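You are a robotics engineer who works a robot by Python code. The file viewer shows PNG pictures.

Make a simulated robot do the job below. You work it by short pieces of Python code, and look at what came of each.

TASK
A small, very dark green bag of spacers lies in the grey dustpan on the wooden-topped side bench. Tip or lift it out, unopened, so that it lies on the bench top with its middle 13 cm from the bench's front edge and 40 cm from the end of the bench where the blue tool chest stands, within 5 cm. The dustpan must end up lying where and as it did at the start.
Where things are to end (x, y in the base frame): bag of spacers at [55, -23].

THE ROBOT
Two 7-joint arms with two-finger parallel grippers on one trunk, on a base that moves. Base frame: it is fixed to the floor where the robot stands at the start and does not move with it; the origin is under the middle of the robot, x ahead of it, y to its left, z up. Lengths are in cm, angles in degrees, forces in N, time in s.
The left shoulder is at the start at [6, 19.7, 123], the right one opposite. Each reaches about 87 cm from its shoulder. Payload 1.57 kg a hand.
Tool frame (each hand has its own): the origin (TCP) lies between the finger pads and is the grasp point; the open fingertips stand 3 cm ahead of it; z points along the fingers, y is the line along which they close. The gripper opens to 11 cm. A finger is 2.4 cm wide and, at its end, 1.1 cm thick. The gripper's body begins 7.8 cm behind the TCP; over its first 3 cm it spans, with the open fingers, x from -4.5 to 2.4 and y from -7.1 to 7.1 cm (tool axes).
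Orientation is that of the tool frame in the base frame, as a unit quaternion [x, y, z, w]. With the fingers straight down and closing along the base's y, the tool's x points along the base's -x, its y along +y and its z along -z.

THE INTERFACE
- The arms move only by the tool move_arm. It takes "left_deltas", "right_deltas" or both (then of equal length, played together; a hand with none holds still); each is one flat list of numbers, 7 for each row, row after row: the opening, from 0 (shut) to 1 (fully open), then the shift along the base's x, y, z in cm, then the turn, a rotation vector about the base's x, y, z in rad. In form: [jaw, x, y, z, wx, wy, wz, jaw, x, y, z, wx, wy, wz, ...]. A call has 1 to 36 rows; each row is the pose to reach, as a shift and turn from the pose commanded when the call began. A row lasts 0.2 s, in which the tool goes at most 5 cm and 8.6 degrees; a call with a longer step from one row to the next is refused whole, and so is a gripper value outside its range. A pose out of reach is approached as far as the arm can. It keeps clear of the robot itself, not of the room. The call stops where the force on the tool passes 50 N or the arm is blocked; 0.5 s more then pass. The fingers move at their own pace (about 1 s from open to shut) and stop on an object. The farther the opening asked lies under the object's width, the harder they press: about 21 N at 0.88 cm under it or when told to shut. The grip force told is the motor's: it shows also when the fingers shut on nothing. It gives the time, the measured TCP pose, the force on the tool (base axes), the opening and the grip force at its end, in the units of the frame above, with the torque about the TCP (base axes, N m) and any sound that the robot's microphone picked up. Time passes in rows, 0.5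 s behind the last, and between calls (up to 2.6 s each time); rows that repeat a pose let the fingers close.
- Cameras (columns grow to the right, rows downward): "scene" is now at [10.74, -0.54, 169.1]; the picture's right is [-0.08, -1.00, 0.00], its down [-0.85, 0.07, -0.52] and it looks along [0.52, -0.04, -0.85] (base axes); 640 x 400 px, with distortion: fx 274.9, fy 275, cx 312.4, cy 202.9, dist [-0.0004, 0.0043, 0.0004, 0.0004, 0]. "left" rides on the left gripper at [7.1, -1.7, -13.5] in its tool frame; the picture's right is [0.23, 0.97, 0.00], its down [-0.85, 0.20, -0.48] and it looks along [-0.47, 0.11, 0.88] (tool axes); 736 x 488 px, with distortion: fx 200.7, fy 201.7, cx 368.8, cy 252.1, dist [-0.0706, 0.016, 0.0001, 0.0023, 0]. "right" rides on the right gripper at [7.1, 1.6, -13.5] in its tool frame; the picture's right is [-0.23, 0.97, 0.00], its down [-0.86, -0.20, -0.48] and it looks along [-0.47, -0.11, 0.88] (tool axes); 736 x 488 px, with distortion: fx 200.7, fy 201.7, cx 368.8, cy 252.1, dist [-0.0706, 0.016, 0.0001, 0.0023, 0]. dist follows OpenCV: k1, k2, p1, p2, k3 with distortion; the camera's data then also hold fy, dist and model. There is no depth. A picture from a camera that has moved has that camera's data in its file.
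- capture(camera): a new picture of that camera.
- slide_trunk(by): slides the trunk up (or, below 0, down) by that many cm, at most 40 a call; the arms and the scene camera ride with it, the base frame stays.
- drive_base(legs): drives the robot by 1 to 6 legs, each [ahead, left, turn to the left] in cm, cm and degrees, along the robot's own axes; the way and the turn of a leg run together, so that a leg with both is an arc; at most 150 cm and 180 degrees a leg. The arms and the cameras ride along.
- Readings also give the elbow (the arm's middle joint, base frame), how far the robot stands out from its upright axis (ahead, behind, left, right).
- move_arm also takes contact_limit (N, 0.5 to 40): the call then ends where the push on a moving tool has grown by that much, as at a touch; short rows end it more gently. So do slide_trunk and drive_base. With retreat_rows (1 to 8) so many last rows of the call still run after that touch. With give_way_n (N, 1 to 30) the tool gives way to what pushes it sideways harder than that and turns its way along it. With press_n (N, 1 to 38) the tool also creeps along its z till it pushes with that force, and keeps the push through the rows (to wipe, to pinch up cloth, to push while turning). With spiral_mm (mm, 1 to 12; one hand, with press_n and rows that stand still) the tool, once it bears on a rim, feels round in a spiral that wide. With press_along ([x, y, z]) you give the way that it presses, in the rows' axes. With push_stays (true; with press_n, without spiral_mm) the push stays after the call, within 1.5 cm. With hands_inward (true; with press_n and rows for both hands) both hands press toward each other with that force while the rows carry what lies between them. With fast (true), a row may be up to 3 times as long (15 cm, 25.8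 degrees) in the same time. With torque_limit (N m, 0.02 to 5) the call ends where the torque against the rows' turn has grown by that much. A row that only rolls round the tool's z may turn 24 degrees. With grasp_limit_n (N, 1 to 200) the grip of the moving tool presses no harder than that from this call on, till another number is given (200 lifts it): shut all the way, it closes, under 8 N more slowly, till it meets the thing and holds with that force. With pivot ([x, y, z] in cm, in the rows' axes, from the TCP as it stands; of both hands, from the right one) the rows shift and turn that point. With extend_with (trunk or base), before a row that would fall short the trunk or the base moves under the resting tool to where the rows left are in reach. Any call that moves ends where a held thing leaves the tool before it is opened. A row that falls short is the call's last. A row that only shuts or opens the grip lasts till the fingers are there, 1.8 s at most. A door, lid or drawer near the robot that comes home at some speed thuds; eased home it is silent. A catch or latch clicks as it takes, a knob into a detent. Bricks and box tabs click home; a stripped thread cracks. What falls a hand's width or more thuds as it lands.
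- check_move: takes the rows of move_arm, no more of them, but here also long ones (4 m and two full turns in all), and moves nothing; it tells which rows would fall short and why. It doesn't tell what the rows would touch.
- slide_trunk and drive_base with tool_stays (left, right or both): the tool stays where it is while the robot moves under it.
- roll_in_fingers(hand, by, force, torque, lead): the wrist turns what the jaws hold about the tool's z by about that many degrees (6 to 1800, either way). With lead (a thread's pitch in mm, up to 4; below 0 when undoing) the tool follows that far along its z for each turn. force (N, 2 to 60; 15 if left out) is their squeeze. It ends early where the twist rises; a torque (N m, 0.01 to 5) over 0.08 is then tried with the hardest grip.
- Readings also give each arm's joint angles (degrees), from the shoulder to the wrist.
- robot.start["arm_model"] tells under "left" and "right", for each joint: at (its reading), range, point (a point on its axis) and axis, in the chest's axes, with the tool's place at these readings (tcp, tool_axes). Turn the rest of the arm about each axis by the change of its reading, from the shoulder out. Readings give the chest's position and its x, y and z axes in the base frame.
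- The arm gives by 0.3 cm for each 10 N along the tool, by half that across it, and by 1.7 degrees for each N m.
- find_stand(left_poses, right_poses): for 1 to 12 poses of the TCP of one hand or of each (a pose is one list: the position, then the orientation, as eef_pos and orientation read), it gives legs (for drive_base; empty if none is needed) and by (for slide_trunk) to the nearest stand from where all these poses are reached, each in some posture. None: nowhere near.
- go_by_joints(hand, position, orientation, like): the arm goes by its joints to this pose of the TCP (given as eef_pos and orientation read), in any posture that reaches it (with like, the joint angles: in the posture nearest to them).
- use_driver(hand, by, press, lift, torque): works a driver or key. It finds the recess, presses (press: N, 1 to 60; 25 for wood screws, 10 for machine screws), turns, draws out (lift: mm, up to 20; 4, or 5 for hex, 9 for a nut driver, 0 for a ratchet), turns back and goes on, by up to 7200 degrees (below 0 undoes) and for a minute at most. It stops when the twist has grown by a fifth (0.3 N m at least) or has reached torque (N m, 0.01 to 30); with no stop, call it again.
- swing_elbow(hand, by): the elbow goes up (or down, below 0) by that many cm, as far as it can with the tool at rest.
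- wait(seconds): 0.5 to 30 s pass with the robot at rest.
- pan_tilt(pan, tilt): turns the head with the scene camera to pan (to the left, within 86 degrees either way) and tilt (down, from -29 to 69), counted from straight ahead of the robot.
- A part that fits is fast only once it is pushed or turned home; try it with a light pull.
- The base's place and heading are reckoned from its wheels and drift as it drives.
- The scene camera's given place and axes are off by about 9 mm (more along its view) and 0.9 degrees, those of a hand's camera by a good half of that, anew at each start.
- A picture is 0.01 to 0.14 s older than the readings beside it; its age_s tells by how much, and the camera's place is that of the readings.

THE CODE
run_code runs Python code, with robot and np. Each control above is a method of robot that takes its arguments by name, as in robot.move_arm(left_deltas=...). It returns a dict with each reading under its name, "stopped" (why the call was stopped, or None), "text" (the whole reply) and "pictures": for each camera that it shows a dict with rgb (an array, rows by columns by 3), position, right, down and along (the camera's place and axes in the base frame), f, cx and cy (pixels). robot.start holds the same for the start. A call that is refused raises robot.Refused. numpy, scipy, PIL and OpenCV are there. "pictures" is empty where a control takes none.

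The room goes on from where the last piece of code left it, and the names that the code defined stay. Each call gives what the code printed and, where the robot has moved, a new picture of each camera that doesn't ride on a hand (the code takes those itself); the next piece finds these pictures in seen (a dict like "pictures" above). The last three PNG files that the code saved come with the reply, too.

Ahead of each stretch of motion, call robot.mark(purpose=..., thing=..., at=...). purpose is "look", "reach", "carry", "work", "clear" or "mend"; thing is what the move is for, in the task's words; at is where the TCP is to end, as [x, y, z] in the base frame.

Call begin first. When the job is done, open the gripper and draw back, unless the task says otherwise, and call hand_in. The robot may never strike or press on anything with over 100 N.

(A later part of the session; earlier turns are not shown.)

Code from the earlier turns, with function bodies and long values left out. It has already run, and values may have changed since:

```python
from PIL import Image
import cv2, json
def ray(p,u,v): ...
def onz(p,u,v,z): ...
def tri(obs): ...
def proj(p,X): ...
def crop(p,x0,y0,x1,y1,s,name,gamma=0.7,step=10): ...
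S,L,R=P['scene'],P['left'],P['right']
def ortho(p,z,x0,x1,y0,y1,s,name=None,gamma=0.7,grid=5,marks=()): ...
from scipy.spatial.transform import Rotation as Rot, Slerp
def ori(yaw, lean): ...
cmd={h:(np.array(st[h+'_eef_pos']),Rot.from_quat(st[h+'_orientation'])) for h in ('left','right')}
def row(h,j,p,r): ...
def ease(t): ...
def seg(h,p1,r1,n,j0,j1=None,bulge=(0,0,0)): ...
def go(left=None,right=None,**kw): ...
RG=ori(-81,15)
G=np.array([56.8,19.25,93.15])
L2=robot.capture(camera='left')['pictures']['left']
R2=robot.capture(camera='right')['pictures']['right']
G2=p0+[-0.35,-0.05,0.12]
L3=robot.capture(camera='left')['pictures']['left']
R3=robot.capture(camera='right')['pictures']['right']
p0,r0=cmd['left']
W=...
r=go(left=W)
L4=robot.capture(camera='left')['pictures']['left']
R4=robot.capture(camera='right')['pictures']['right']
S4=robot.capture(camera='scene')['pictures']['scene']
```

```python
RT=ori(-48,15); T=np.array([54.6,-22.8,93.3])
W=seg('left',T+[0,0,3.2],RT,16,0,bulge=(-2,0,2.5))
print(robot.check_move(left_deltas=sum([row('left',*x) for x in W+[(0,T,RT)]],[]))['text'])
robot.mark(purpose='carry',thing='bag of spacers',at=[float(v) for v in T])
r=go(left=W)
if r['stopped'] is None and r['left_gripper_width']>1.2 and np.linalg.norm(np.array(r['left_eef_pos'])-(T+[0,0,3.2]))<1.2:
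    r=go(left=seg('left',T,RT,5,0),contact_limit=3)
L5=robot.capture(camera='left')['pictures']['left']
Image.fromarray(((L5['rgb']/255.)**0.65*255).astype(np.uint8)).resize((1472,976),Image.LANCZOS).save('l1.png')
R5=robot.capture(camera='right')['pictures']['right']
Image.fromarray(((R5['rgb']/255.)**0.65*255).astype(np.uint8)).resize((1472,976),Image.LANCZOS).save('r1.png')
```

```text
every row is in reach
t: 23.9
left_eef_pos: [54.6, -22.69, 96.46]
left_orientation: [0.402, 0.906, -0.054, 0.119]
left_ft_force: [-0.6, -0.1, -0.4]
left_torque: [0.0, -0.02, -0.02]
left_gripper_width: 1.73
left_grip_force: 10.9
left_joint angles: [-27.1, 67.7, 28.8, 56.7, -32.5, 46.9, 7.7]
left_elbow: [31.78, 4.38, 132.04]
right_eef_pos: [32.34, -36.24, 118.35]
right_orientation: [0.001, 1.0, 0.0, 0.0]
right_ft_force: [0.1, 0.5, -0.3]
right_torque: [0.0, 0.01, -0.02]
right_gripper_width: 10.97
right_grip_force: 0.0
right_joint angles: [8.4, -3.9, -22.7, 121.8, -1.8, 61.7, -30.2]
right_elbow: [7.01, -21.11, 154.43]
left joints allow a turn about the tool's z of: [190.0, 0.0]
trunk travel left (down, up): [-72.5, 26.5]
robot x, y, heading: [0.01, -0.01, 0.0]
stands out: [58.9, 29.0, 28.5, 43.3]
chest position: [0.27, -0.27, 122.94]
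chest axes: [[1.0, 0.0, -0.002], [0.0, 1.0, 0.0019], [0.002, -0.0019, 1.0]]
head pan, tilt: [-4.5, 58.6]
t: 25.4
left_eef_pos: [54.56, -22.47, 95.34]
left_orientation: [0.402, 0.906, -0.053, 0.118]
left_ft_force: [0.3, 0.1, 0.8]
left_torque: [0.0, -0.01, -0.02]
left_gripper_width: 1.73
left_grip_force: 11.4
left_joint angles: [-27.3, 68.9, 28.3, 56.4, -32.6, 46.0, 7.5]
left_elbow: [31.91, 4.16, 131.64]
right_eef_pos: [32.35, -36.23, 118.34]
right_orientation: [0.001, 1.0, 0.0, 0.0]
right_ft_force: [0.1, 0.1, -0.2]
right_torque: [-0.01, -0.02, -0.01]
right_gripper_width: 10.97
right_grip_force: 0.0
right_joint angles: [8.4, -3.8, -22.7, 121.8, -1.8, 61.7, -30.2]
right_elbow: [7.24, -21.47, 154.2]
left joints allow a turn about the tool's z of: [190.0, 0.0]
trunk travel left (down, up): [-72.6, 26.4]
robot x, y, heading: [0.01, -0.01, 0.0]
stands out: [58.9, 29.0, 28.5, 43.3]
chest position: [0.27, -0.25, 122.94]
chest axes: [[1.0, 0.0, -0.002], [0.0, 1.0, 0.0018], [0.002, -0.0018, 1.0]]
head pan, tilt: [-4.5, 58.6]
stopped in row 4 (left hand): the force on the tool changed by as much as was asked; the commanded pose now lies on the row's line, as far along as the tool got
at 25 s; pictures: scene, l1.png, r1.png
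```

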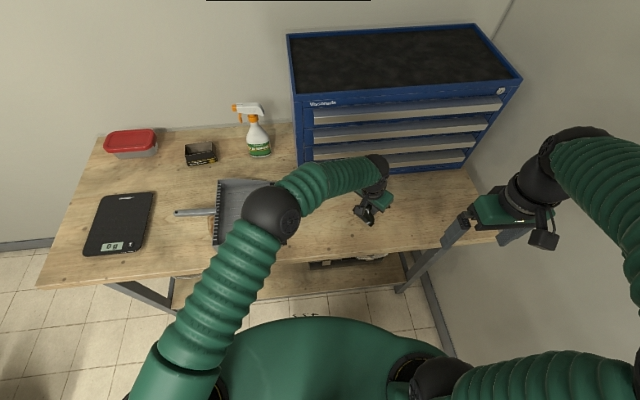

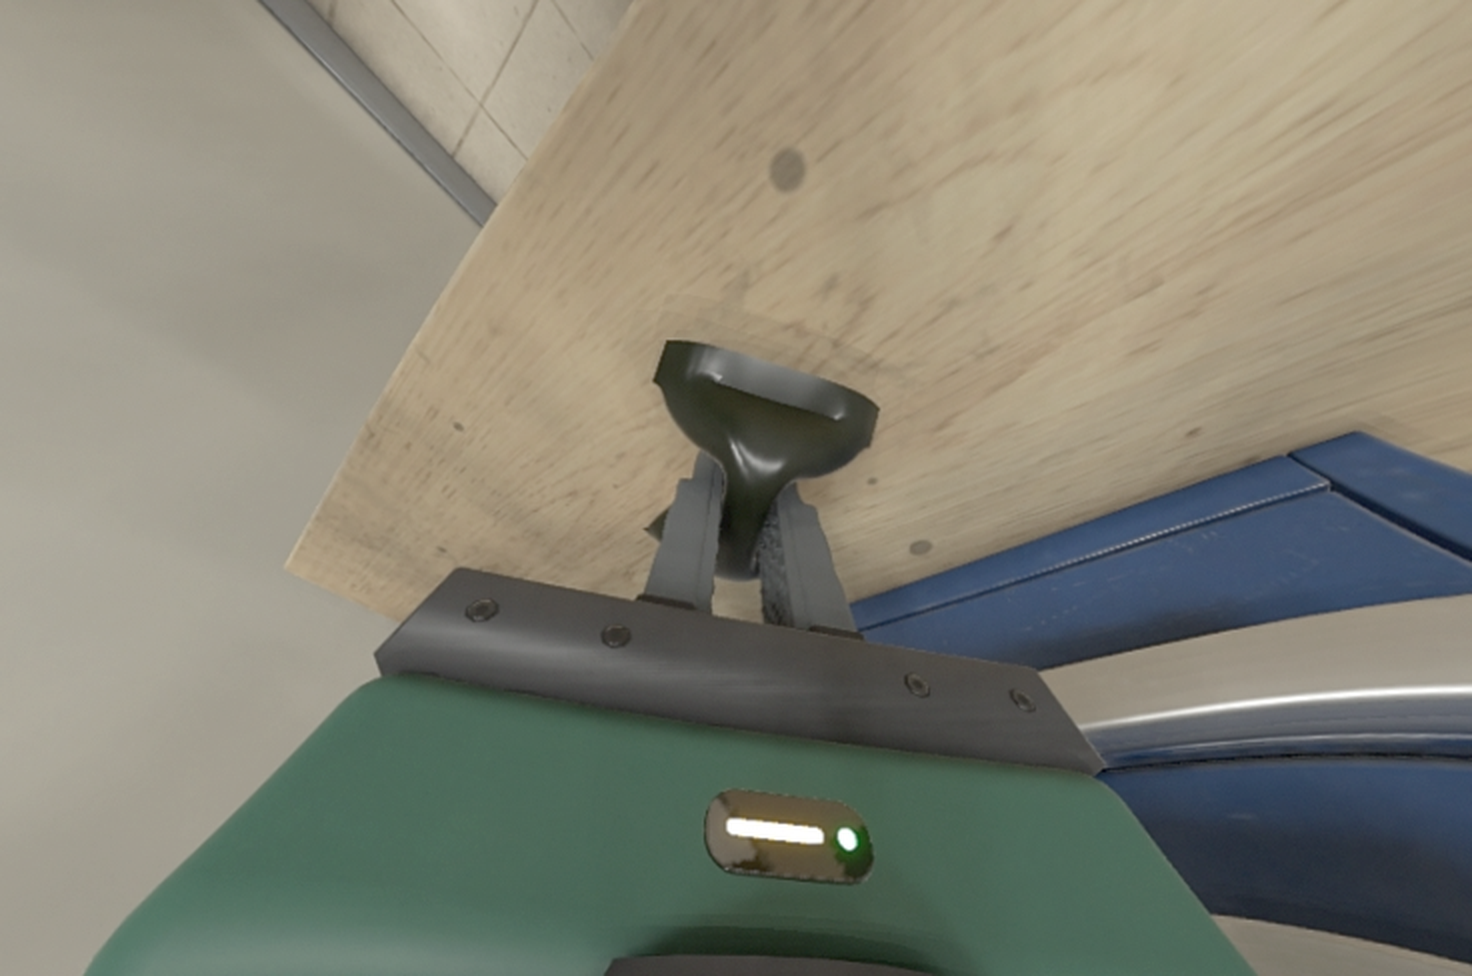

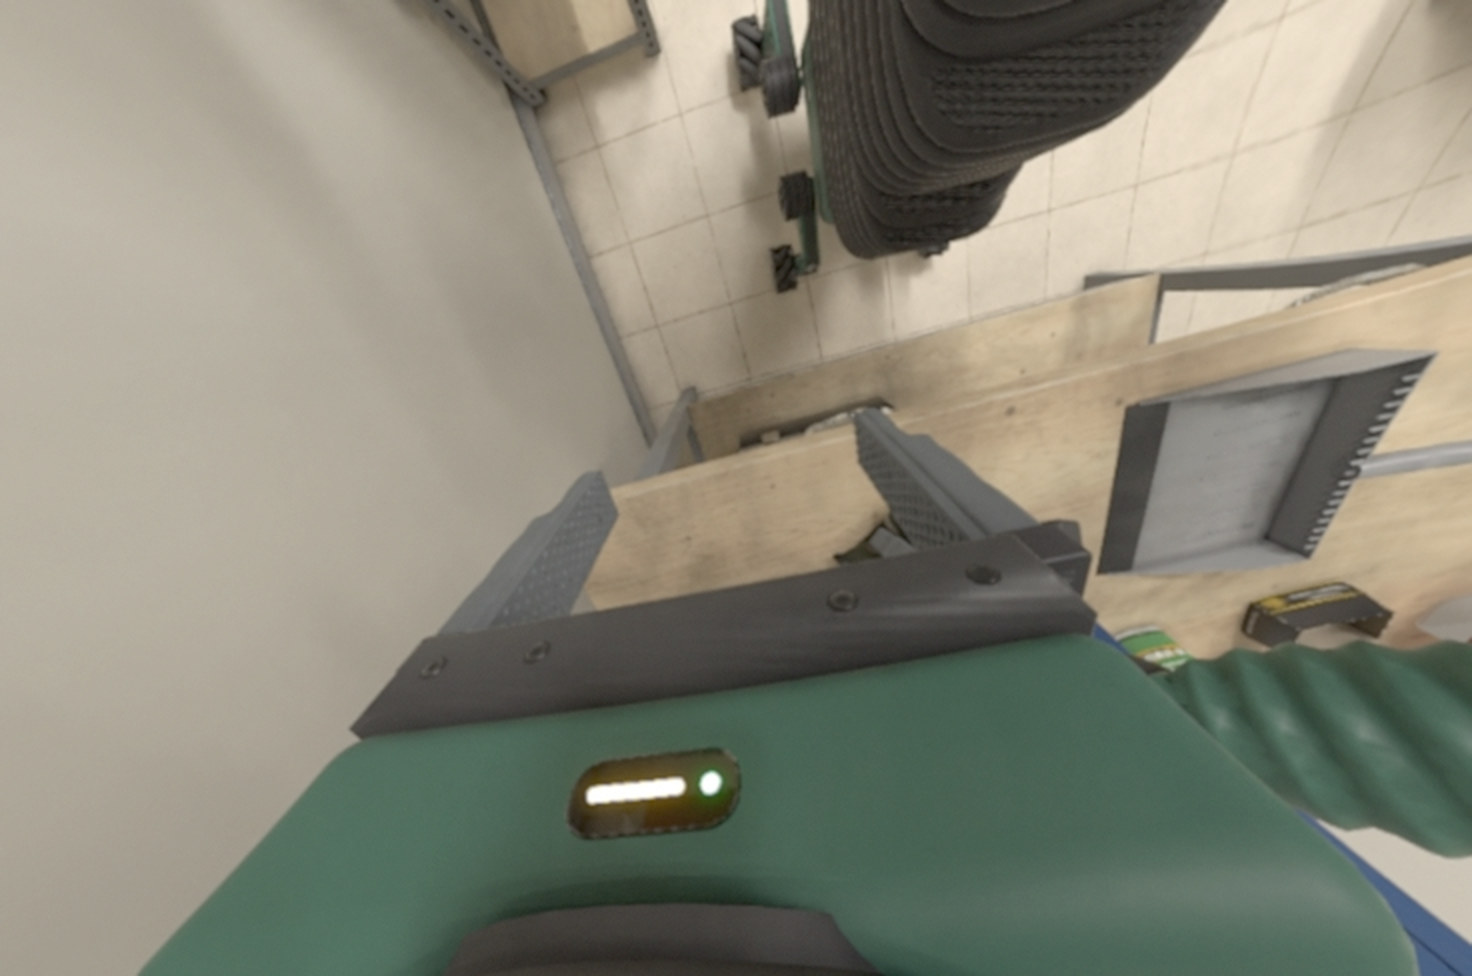

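```python
p0,r0=cmd['left']
zt=r0.as_matrix()[:,2]
E=np.array([44.0,3.0,111.0])
robot.mark(purpose='clear',thing='bag of spacers',at=[float(v) for v in E])
pd=p0+[0,0,-0.6]
W=[(0.3,p0+[0,0,-0.2],r0),(0.45,p0+[0,0,-0.45],r0),(0.62,pd,r0),(0.8,pd,r0),(0.92,pd,r0),(0.95,pd,r0),(0.95,pd,r0)]
# smooth curve: first back along the fingers, then away to the left
B=[pd,pd-13*zt,pd-16*zt+np.array([-3,4,0]),E]
RE=ori(-30,5); sl=Slerp([0,1],Rot.concatenate([r0,RE]))
n=15
for i in range(1,n+1):
    s=0.6*ease(i/n)+0.4*i/n; s=min(s,1)
    p=(1-s)**3*B[0]+3*(1-s)**2*s*B[1]+3*(1-s)*s*s*B[2]+s**3*B[3]
    W.append((min(1,0.95+0.1*s),p,sl(ease(max(0,(s-0.25)/0.75)))))
print(max(np.linalg.norm(W[i+1][1]-W[i][1]) for i in range(len(W)-1)))
print(robot.check_move(left_deltas=sum([row('left',*x) for x in W],[]))['text'])
r=go(left=W)
S6=robot.capture(camera='scene')['pictures']['scene']
L6=robot.capture(camera='left')['pictures']['left']
R6=robot.capture(camera='right')['pictures']['right']
Image.fromarray(L6['rgb']).resize((1472,976),Image.LANCZOS).save('l1.png')
a=ortho(S6,91,35,75,-70,45,10,marks=[(55,-23)]);b=ortho(L6,91,35,75,-70,45,10,marks=[(55,-23)])
Image.fromarray(np.vstack([a,b])).save('o1.png')
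crop(S6,160,140,420,270,5,'cs.png',gamma=0.7,step=20)
```

```text
3.056920393449002
every row is in reach
t: 30.8
left_eef_pos: [43.93, 2.6, 110.78]
left_orientation: [0.258, 0.965, -0.01, 0.045]
left_ft_force: [-0.1, -0.3, 0.5]
left_torque: [0.0, -0.02, 0.0]
left_gripper_width: 10.82
left_grip_force: 0.1
left_joint angles: [6.1, 20.7, 35.3, 111.2, -15.8, 47.3, 7.1]
left_elbow: [19.75, 19.13, 150.99]
right_eef_pos: [32.36, -36.21, 118.34]
right_orientation: [0.001, 1.0, 0.0, 0.0]
right_ft_force: [0.7, 0.3, -0.1]
right_torque: [-0.03, 0.02, 0.01]
right_gripper_width: 10.97
right_grip_force: 0.0
right_joint angles: [8.5, -3.6, -22.8, 121.6, -1.7, 61.7, -30.4]
right_elbow: [7.15, -21.16, 154.18]
left joints allow a turn about the tool's z of: [220.0, -180.0]
trunk travel left (down, up): [-72.6, 26.4]
robot x, y, heading: [0.01, -0.01, 0.0]
stands out: [48.6, 29.0, 27.0, 43.2]
chest position: [0.2, -0.08, 123.01]
chest axes: [[1.0, 0.0, -0.0018], [0.0, 1.0, 0.0009], [0.0018, -0.0009, 1.0]]
head pan, tilt: [-4.5, 58.6]
at 31 s; pictures: scene, l1.png, o1.png, cs.png
```

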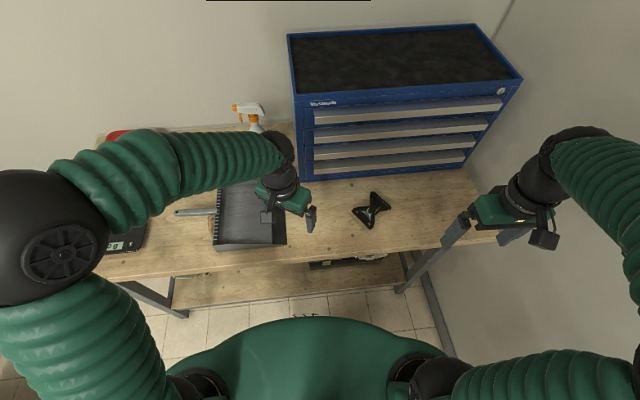

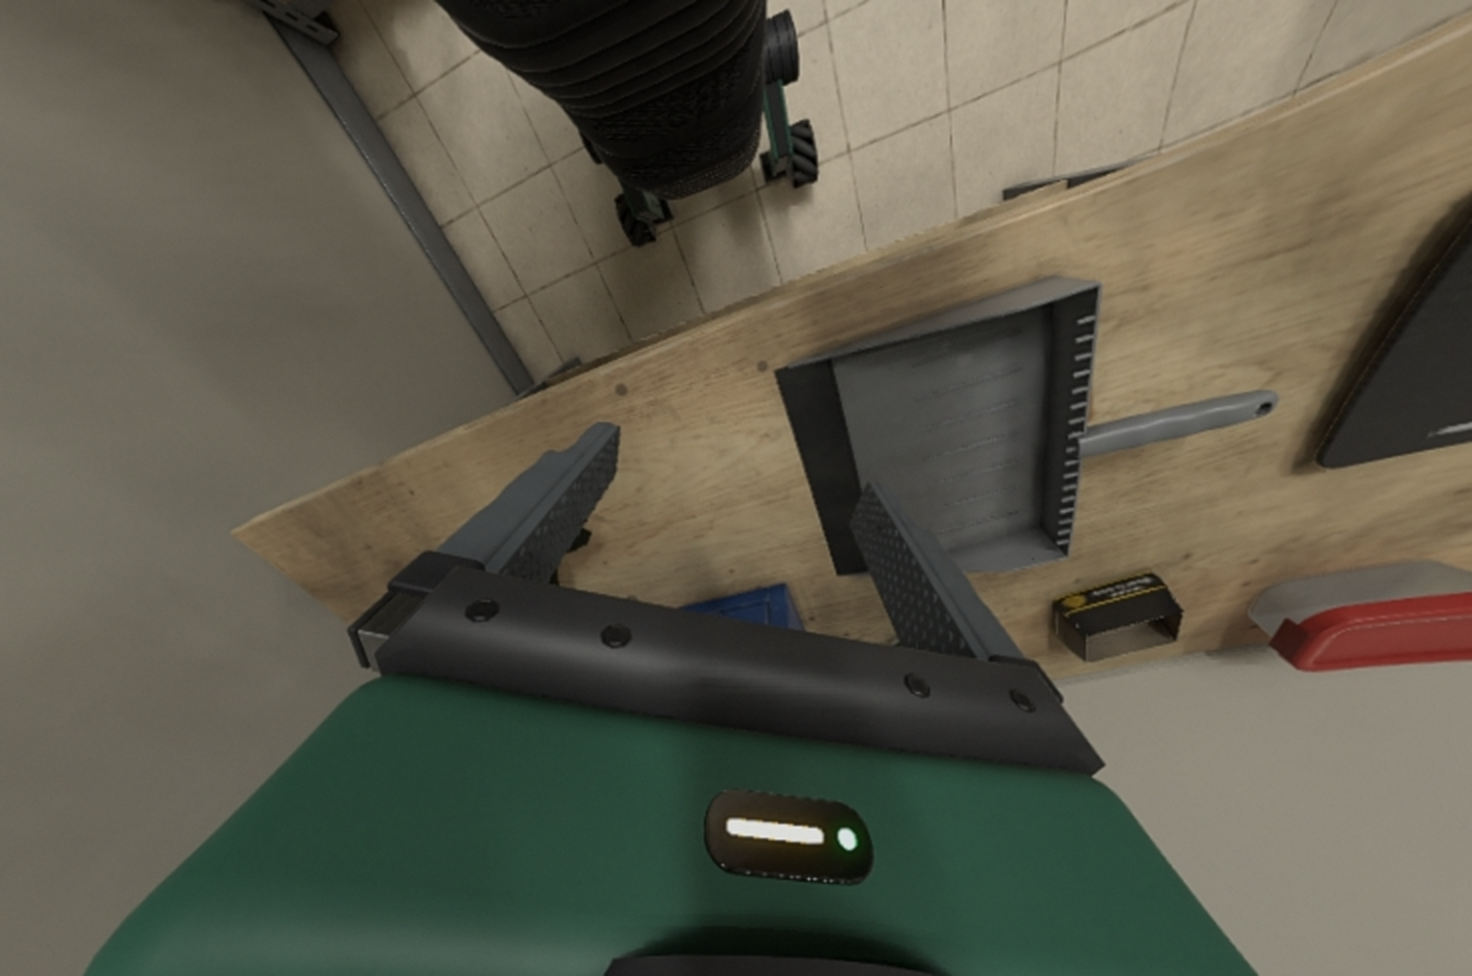

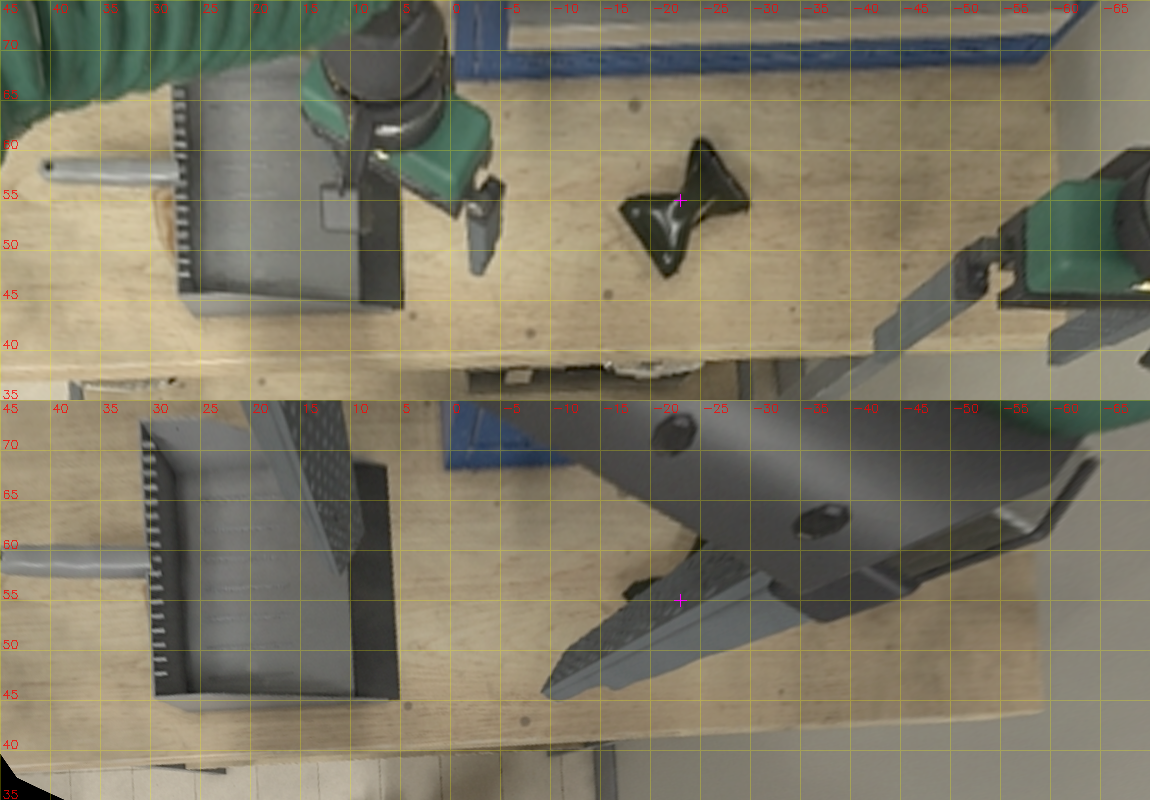

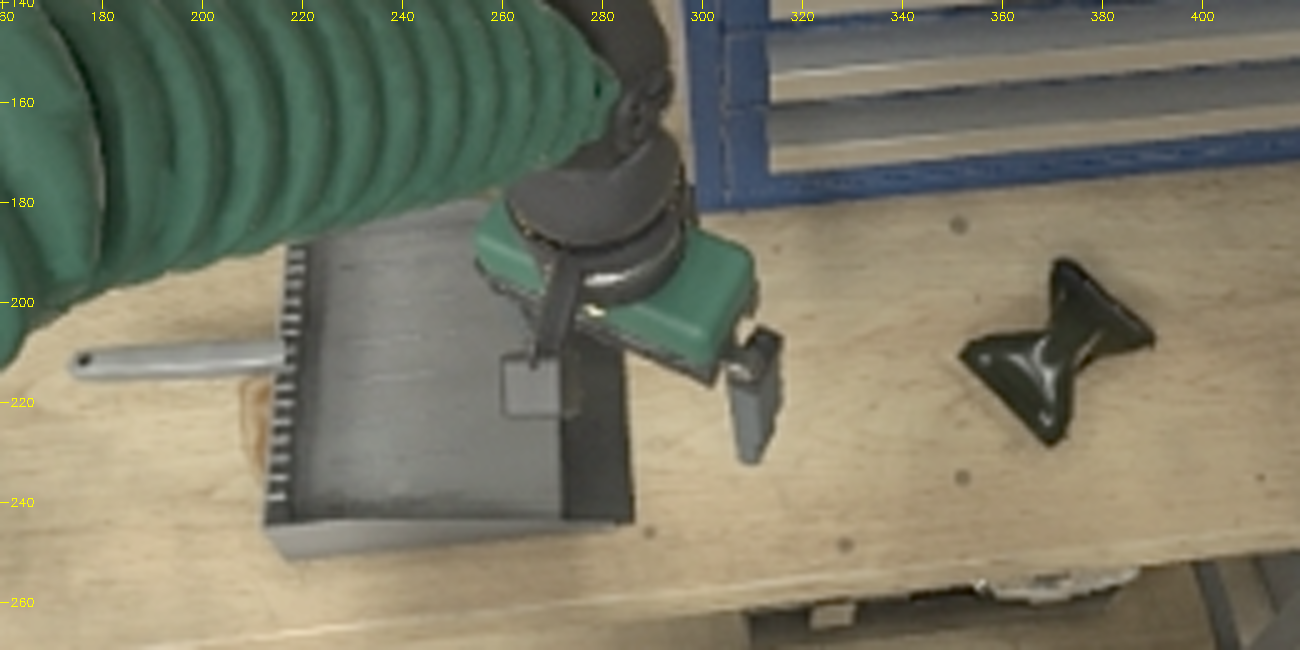

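```python
S7=robot.capture(camera='scene')['pictures']['scene']
cs=np.array([onz(S7,u,v,91.8) for u,v in [(351.5,210.5),(369.5,228.5),(390.5,207.5),(372,191)]])
c=cs.mean(0);print('bag middle',c.round(1))
# bench edges, from the left hand camera's last picture
A=onz(L6,116,266,89.6);Bp=onz(L6,400,144,89.6);print(A.round(1),Bp.round(1))
u=(Bp-A)[:2];u/=np.linalg.norm(u);nrm=np.array([u[1],-u[0]])
print('from end',(c-A)[:2]@u,'from front',(c-A)[:2]@nrm)
for nm,(x0,y0,x1,y1) in {'pan near wall':(208,236,294,256),'bag since last':(345,185,397,235)}.items():
    a=(S if nm.startswith('pan') else S6)['rgb'][y0:y1,x0:x1].mean(2).astype(np.float32);b=S7['rgb'][y0:y1,x0:x1].mean(2).astype(np.float32)
    M=np.eye(2,3,dtype=np.float32);cc,M=cv2.findTransformECC(a,b,M,cv2.MOTION_EUCLIDEAN);print(nm,round(cc,3),M.round(3).tolist())
crop(S7,335,175,410,245,12,'cs.png',gamma=0.6)
```

```text
bag middle [ 53.9 -23.2  91.8]
[ 44.3 -61.7  89.6] [40.   8.5 89.6]
from end 37.900212396550394 from front 11.905878131540216
pan near wall 0.94 [[1.0, 0.0010000000474974513, -0.1889999955892563], [-0.0010000000474974513, 1.0, 0.3930000066757202]]
bag since last 1.0 [[1.0, 0.0, 0.0020000000949949026], [-0.0, 1.0, 0.010999999940395355]]
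at 31 s; pictures: cs.png
```

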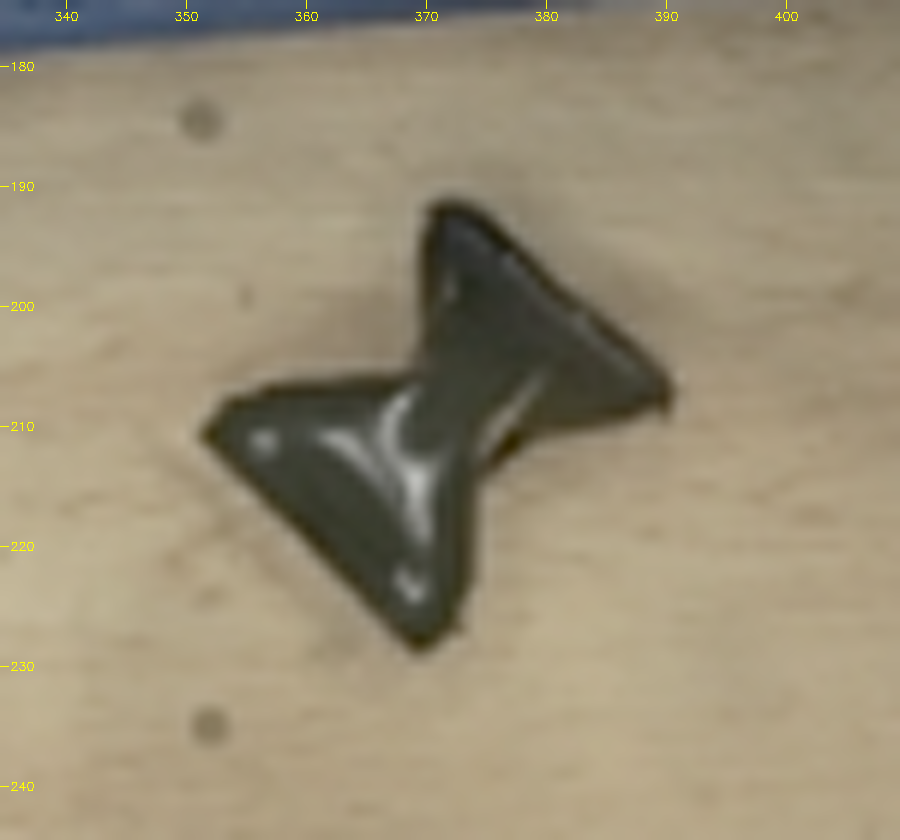

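Request:
hand_in()

```text
Handed in.
```

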